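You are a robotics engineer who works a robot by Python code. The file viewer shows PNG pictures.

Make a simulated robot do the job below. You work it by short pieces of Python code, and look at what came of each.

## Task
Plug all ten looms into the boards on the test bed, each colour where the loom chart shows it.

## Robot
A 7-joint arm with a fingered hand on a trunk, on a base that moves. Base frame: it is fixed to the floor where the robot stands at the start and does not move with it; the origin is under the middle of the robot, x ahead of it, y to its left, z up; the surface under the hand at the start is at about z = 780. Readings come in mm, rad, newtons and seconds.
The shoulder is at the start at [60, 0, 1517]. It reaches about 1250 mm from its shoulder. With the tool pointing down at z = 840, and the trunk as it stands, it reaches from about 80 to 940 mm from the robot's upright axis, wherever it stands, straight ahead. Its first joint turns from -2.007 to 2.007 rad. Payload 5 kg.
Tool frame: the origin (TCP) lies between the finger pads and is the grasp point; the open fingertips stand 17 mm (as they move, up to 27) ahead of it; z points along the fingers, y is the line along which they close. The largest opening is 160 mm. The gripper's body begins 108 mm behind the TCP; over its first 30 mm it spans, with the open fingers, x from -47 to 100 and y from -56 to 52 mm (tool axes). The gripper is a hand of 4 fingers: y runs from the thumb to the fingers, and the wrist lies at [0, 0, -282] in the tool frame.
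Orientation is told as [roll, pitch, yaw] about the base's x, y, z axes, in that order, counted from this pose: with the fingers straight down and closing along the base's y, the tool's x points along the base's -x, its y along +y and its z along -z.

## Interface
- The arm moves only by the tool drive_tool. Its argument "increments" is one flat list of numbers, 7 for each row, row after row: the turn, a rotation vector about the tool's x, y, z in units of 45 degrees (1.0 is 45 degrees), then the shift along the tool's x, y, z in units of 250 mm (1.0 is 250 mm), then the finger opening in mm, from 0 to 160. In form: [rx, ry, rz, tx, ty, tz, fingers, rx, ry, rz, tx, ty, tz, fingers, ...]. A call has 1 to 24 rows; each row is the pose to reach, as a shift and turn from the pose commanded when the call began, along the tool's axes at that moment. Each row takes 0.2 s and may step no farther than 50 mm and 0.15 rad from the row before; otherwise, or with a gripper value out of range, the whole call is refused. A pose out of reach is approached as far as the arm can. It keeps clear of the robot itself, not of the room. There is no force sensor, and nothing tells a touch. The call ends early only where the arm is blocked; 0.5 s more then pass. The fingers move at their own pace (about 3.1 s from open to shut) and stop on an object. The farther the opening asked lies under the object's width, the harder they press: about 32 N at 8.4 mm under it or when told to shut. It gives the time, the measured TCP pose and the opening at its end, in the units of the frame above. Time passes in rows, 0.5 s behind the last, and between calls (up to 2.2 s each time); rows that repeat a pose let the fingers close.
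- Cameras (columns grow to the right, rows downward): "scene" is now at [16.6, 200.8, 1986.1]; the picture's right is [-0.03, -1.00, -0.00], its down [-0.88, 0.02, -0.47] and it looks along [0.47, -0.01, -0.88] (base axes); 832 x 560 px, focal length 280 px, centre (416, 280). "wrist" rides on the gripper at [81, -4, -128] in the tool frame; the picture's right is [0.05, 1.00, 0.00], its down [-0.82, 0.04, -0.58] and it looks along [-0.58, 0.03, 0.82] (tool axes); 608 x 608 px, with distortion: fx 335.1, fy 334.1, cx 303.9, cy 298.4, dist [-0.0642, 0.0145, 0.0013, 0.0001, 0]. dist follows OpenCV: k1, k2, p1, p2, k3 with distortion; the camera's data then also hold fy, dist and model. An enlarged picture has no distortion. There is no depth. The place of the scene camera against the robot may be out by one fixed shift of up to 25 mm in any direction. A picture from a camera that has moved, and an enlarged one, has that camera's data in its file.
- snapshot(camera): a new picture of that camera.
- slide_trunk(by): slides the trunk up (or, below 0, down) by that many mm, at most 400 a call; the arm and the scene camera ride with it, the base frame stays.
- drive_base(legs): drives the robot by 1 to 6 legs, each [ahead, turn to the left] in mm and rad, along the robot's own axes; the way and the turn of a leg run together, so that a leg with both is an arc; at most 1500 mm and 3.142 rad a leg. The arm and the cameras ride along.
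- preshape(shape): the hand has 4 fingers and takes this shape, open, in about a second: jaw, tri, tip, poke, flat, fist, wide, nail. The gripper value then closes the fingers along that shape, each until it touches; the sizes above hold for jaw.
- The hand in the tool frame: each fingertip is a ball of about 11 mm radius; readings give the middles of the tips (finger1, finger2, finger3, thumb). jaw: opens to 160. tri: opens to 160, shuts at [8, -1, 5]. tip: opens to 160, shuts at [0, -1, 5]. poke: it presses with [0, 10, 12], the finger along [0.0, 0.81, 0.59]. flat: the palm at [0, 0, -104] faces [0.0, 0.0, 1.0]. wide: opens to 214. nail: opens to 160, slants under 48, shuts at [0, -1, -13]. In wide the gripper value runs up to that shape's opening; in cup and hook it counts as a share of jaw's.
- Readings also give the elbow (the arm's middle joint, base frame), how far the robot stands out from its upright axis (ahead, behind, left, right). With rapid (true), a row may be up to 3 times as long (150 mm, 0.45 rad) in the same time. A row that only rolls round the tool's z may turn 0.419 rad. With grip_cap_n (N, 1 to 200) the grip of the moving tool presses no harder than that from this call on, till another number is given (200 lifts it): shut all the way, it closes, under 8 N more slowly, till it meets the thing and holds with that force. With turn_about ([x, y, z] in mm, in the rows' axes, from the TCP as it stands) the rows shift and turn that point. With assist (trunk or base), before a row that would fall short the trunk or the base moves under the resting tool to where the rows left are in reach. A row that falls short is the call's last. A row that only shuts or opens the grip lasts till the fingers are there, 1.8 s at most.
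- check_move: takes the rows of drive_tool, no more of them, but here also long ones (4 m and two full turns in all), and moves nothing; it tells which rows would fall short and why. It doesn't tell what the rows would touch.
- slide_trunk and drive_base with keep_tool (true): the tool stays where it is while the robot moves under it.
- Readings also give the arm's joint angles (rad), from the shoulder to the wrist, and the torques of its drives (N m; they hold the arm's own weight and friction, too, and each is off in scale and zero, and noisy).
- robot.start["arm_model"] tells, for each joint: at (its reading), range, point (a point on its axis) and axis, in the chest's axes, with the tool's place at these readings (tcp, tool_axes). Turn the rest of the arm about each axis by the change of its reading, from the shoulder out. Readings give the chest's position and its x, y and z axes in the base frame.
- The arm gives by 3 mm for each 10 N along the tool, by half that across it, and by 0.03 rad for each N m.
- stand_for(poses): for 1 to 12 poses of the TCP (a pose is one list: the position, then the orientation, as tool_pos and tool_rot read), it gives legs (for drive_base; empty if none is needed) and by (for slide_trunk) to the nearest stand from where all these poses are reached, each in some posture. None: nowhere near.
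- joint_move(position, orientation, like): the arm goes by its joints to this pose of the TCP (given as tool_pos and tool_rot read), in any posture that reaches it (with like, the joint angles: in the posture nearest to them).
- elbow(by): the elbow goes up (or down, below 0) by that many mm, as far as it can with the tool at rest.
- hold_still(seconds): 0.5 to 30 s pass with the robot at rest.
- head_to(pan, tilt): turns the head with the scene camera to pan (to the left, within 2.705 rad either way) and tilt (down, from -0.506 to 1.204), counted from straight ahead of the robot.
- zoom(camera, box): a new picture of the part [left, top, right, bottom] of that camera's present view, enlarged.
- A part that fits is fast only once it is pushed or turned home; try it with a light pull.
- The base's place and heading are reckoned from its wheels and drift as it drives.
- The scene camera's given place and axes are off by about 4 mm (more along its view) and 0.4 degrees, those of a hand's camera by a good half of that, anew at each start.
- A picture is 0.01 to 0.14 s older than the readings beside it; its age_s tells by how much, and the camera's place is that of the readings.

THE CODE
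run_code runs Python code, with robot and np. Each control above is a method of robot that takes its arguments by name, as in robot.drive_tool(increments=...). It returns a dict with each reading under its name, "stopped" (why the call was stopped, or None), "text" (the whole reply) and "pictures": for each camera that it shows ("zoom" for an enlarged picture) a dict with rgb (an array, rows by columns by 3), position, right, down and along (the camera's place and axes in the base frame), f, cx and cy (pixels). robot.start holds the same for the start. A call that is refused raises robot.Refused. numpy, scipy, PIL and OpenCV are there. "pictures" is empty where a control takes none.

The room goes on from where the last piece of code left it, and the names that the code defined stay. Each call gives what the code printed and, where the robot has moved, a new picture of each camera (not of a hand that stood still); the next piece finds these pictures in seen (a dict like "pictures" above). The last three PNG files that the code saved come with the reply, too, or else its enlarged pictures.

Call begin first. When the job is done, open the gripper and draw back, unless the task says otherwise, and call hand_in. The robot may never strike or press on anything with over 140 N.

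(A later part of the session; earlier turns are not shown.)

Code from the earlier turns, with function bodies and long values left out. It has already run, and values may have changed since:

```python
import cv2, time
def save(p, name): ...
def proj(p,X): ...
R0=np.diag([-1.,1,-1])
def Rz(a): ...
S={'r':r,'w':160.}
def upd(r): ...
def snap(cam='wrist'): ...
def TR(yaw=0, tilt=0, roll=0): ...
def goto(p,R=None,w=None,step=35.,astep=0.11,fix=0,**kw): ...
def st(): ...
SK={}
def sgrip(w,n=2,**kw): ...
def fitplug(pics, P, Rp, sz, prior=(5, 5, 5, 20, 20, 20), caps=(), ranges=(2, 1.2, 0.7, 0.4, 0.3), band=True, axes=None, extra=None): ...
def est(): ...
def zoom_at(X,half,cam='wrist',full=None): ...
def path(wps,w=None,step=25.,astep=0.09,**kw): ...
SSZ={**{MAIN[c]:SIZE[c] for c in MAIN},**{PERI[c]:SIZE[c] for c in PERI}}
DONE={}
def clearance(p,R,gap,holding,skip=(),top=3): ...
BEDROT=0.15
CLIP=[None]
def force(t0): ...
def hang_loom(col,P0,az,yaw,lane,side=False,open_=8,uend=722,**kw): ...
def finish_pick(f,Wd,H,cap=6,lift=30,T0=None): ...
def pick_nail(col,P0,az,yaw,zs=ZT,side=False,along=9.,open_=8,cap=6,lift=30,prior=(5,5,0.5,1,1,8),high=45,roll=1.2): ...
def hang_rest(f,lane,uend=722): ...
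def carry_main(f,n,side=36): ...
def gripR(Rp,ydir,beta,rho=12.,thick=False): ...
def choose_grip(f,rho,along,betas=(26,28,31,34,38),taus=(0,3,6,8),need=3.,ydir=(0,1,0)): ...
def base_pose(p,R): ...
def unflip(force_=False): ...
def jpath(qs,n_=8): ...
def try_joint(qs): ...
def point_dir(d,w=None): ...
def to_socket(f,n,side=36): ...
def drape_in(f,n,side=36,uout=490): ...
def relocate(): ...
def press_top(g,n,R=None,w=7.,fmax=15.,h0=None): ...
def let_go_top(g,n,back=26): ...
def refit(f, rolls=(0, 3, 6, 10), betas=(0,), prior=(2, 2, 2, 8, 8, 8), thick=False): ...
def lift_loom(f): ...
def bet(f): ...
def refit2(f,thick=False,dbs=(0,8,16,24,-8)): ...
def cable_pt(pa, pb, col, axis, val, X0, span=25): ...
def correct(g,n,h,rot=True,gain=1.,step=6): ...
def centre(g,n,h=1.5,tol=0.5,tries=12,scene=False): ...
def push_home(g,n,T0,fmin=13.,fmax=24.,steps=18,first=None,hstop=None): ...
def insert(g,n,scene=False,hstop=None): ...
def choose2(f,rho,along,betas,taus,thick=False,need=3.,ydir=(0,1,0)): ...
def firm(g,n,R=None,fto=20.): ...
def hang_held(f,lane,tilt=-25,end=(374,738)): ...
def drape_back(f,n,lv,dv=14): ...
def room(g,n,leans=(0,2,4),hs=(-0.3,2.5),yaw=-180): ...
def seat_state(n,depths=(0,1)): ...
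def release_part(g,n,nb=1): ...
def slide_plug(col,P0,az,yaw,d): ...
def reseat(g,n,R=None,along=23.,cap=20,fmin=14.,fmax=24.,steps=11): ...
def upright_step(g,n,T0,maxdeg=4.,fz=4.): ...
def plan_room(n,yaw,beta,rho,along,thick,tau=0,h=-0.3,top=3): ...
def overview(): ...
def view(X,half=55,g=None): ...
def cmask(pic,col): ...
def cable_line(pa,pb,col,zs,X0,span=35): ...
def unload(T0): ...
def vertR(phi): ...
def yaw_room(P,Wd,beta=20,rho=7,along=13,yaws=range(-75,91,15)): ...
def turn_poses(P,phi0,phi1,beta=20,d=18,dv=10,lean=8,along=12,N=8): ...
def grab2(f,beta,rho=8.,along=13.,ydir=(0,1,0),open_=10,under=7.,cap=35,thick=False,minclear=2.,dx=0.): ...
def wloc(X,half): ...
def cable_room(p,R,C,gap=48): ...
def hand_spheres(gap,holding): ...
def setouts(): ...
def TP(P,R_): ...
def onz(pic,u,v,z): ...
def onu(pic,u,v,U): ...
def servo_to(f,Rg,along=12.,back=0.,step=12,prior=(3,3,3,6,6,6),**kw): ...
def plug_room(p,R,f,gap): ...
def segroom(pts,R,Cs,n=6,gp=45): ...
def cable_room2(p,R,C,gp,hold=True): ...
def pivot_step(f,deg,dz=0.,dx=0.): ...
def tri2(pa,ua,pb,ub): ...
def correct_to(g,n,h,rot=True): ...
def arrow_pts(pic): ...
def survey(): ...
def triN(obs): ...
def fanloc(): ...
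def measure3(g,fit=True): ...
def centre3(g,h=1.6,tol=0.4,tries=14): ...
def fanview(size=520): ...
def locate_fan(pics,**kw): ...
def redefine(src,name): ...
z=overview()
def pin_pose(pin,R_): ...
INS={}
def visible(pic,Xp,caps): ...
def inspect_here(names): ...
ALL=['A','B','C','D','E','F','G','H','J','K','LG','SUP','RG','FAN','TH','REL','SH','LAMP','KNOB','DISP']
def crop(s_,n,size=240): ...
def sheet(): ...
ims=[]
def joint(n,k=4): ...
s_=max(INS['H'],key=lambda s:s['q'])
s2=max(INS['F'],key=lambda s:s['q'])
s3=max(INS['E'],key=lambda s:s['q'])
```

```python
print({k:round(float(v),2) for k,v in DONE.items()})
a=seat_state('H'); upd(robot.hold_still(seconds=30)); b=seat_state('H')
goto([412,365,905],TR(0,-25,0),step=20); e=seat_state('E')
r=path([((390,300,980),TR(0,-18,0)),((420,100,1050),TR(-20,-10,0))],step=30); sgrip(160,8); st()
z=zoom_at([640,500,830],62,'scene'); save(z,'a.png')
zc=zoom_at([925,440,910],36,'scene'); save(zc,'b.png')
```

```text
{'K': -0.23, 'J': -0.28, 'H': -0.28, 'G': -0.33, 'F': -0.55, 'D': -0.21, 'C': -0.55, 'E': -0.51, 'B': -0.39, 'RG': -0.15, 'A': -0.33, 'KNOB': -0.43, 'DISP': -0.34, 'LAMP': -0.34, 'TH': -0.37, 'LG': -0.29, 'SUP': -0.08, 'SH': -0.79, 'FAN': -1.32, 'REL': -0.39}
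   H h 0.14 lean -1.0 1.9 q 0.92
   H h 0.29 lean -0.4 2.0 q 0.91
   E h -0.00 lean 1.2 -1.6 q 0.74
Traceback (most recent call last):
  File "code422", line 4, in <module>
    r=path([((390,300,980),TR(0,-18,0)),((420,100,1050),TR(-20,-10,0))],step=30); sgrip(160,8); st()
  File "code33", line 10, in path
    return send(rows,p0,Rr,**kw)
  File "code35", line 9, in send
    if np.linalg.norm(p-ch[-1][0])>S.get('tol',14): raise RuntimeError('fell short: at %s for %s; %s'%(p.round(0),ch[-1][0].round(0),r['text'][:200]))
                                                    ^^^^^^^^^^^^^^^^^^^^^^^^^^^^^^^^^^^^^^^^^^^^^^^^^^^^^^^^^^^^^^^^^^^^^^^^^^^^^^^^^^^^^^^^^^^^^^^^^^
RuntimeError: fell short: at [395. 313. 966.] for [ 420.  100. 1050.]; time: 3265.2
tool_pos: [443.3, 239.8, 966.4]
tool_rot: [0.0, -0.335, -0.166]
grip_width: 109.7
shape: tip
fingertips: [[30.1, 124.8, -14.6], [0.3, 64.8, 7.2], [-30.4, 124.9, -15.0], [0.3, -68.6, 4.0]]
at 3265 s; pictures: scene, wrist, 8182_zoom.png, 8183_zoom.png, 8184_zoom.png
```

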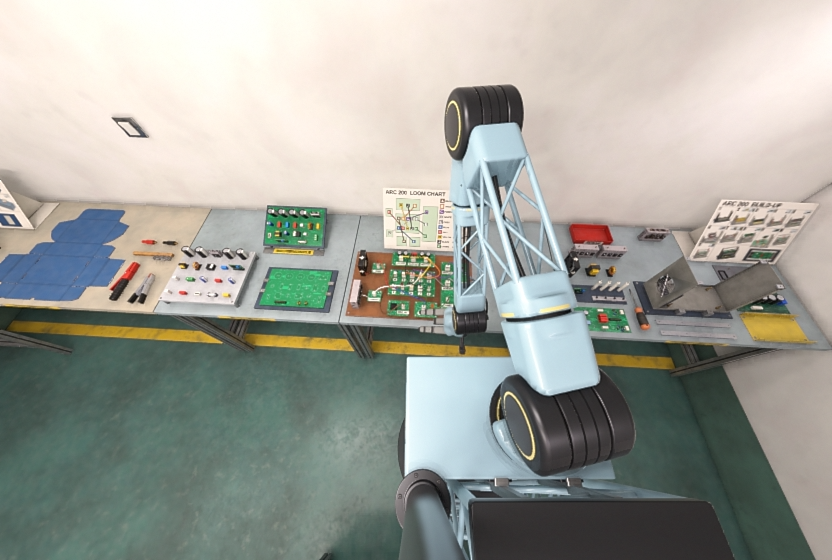

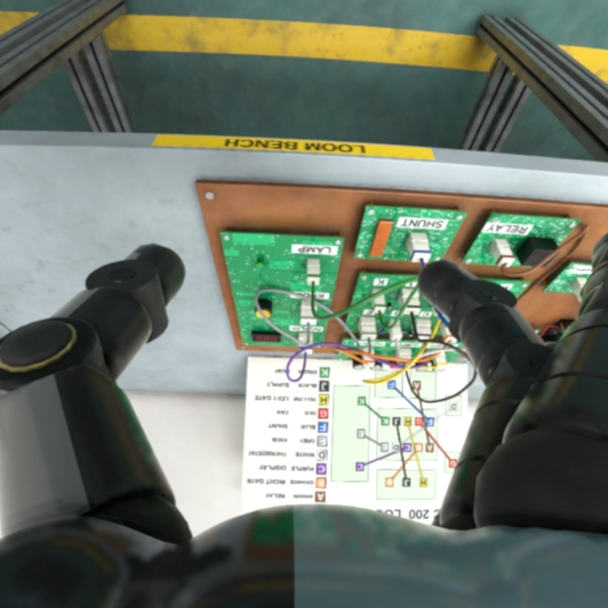

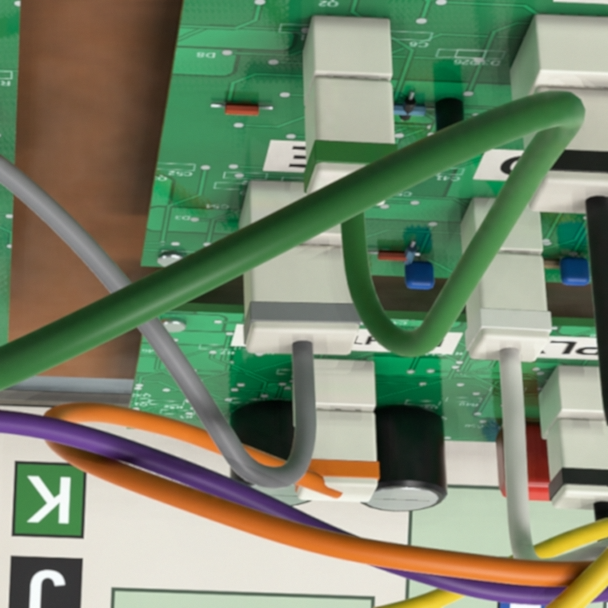

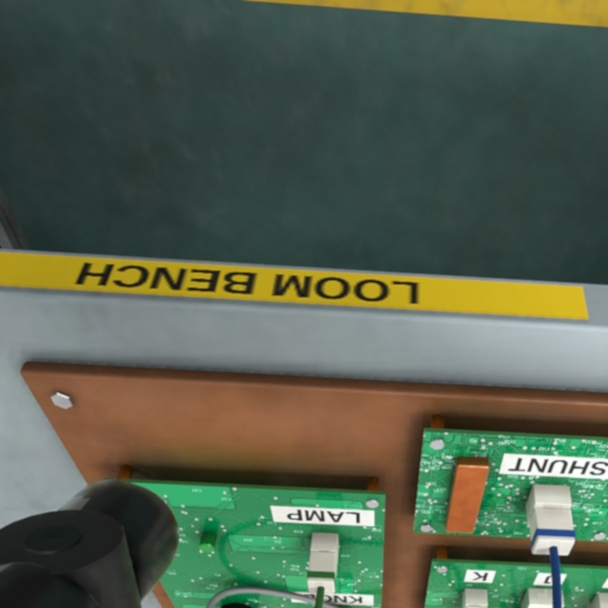

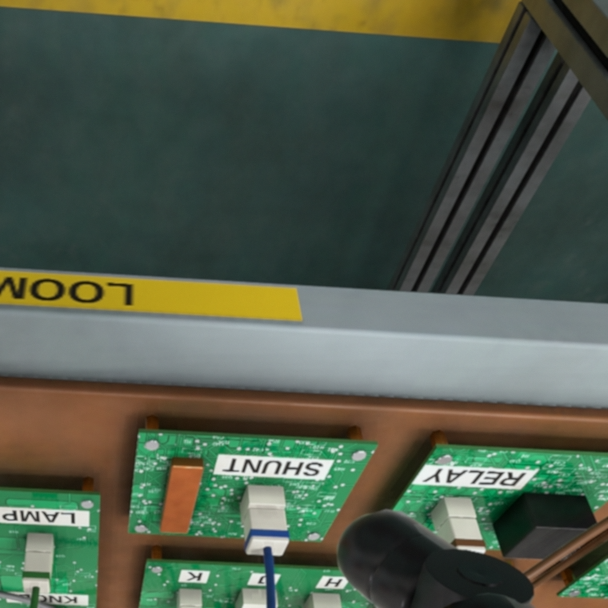

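```python
print(S['r']['text'][-600:]); print(S['r']['stopped'],S['r']['joint angles'])
ca,cb=crop(a,'H',500),crop(b,'H',500)
ga,gb=[cv2.cvtColor(s['pic']['rgb'],cv2.COLOR_RGB2GRAY).astype(np.float32) for s in (a,b)]
def shift(Xp,hw=26):
    c=proj(a['pic'],Xp)[0].astype(int); T_=ga[c[1]-hw:c[1]+hw,c[0]-2*hw:c[0]+2*hw]; I_=gb[c[1]-hw-8:c[1]+hw+8,c[0]-2*hw-8:c[0]+2*hw+8]
    cc=cv2.matchTemplate(I_,T_,cv2.TM_CCOEFF_NORMED); _,mx,_,(j,i)=cv2.minMaxLoc(cc)
    di=0.5*(cc[i-1,j]-cc[i+1,j])/(cc[i-1,j]-2*mx+cc[i+1,j]); dj=0.5*(cc[i,j-1]-cc[i,j+1])/(cc[i,j-1]-2*mx+cc[i,j+1]); return np.array([j+dj-8,i+di-8]).round(2),round(mx,3)
print('band',shift(SK['H']+[-6,0,17]),'socket foot',shift(SK['H']+[-6,0,-10]),'px per mm',a['pic']['f']/np.linalg.norm(SK['H']-a['pic']['position']))
save(np.hstack([ca,cb]),'a.png')
```

```text
0.18, -0.899, -1.429]
joint torques: [1.69, -37.53, 0.16, 6.71, 0.42, -0.91, -0.04]
elbow: [563.6, 255.6, 1643.1]
out of reach, approached as far as the arm can: row 4 (row 4: joint 4 at its end (1 is at the shoulder); short by 18.0 mm and 0.017 rad)
joints allow a turn about the tool's z of: [3.665, -3.142]
trunk travel left (down, up): [-832.0, 158.0]
robot x, y, heading: [34.9, 215.4, -0.106]
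stands out: [613.0, 310.0, 350.0, 350.0]
chest position: [33.9, 215.7, 1478.1]
chest axes: [[0.9944, -0.1059, -0.0002], [0.1059, 0.9944, -0.0005], [0.0002, 0.0005, 1.0]]
head pan, tilt: [-0.002, 1.049]
None [-0.202, 1.15, 0.058, 2.56, 0.18, -0.899, -1.429]
band (array([0.64, 0.21], dtype=float32), 0.998) socket foot (array([0.59, 0.06], dtype=float32), 0.998) px per mm 5.863441482253107
at 3265 s; pictures: a.png
```

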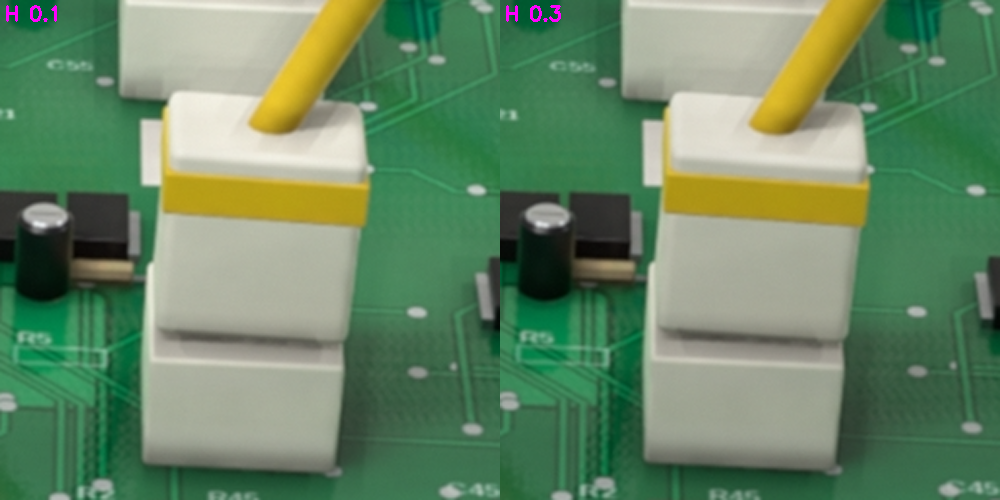

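```python
r=path([((440,260,975),TR(0,-12,0)),((480,80,1010),TR(-20,-10,0))],step=30); sgrip(160,8); st()
print(clearance(*est(),182,False,top=2))
z=zoom_at([640,500,830],58,'scene'); save(z,'a.png')
zc=zoom_at([925,440,910],36,'scene'); save(zc,'b.png')
s0=robot.start['pictures']['scene']['rgb']; s1=snap('scene')['rgb']; save(np.vstack([s0[150:400],s1[150:400]]),'c.png')
```

```text
t 3270.4 p [ 478.8   76.1 1011.3] z [ 0.156 -0.056 -0.986] y [0.342 0.94  0.001] w 159.9 q [0.344, 0.909, -0.051, 2.363, -0.113, -0.298, -1.422] trunk 158.0
[(203.8, 'rightb', 'finger'), (210.2, 'bed', 'finger')]
at 3270 s; pictures: scene, wrist, a.png, b.png, c.png
```

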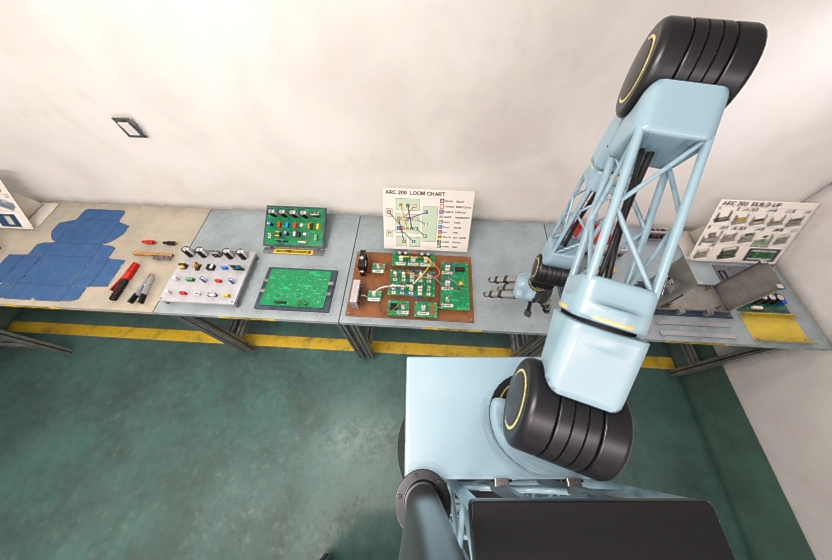

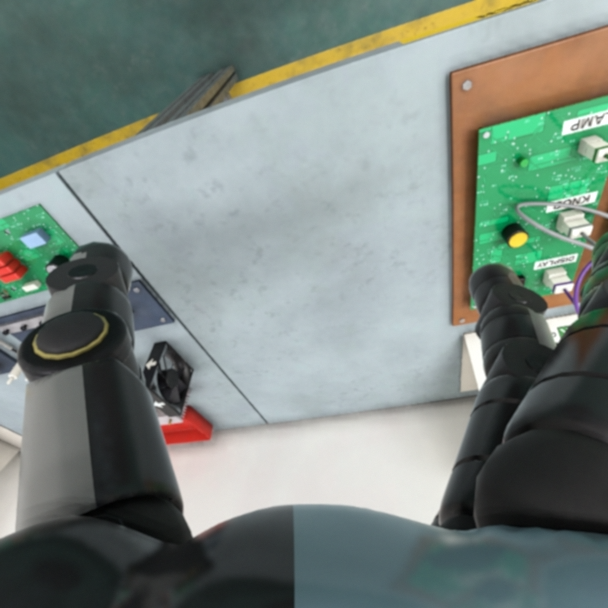

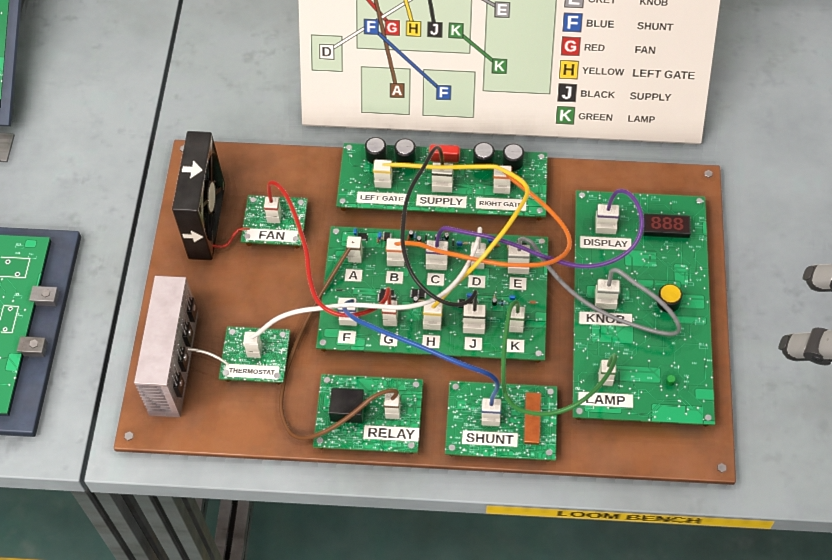

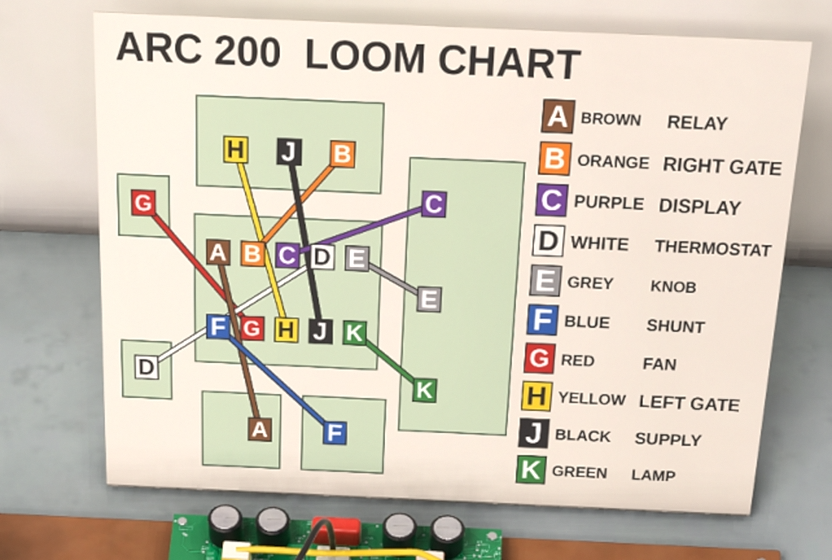

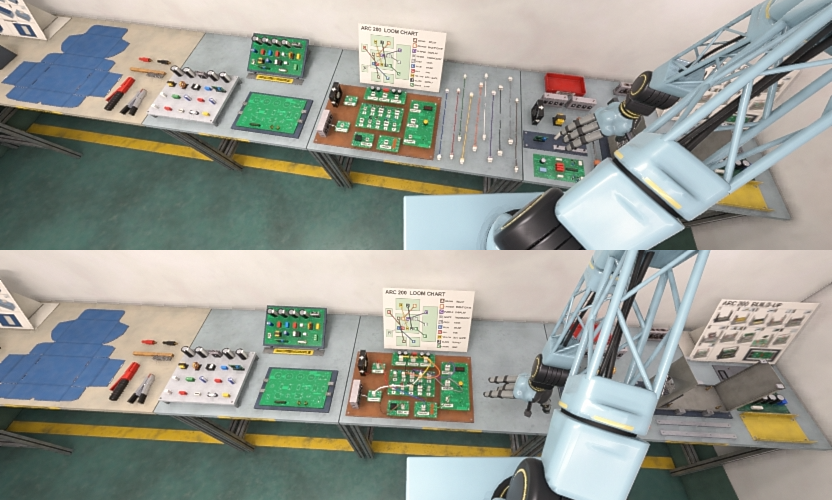

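Request:
hand_in()

```text
Handed in.
```

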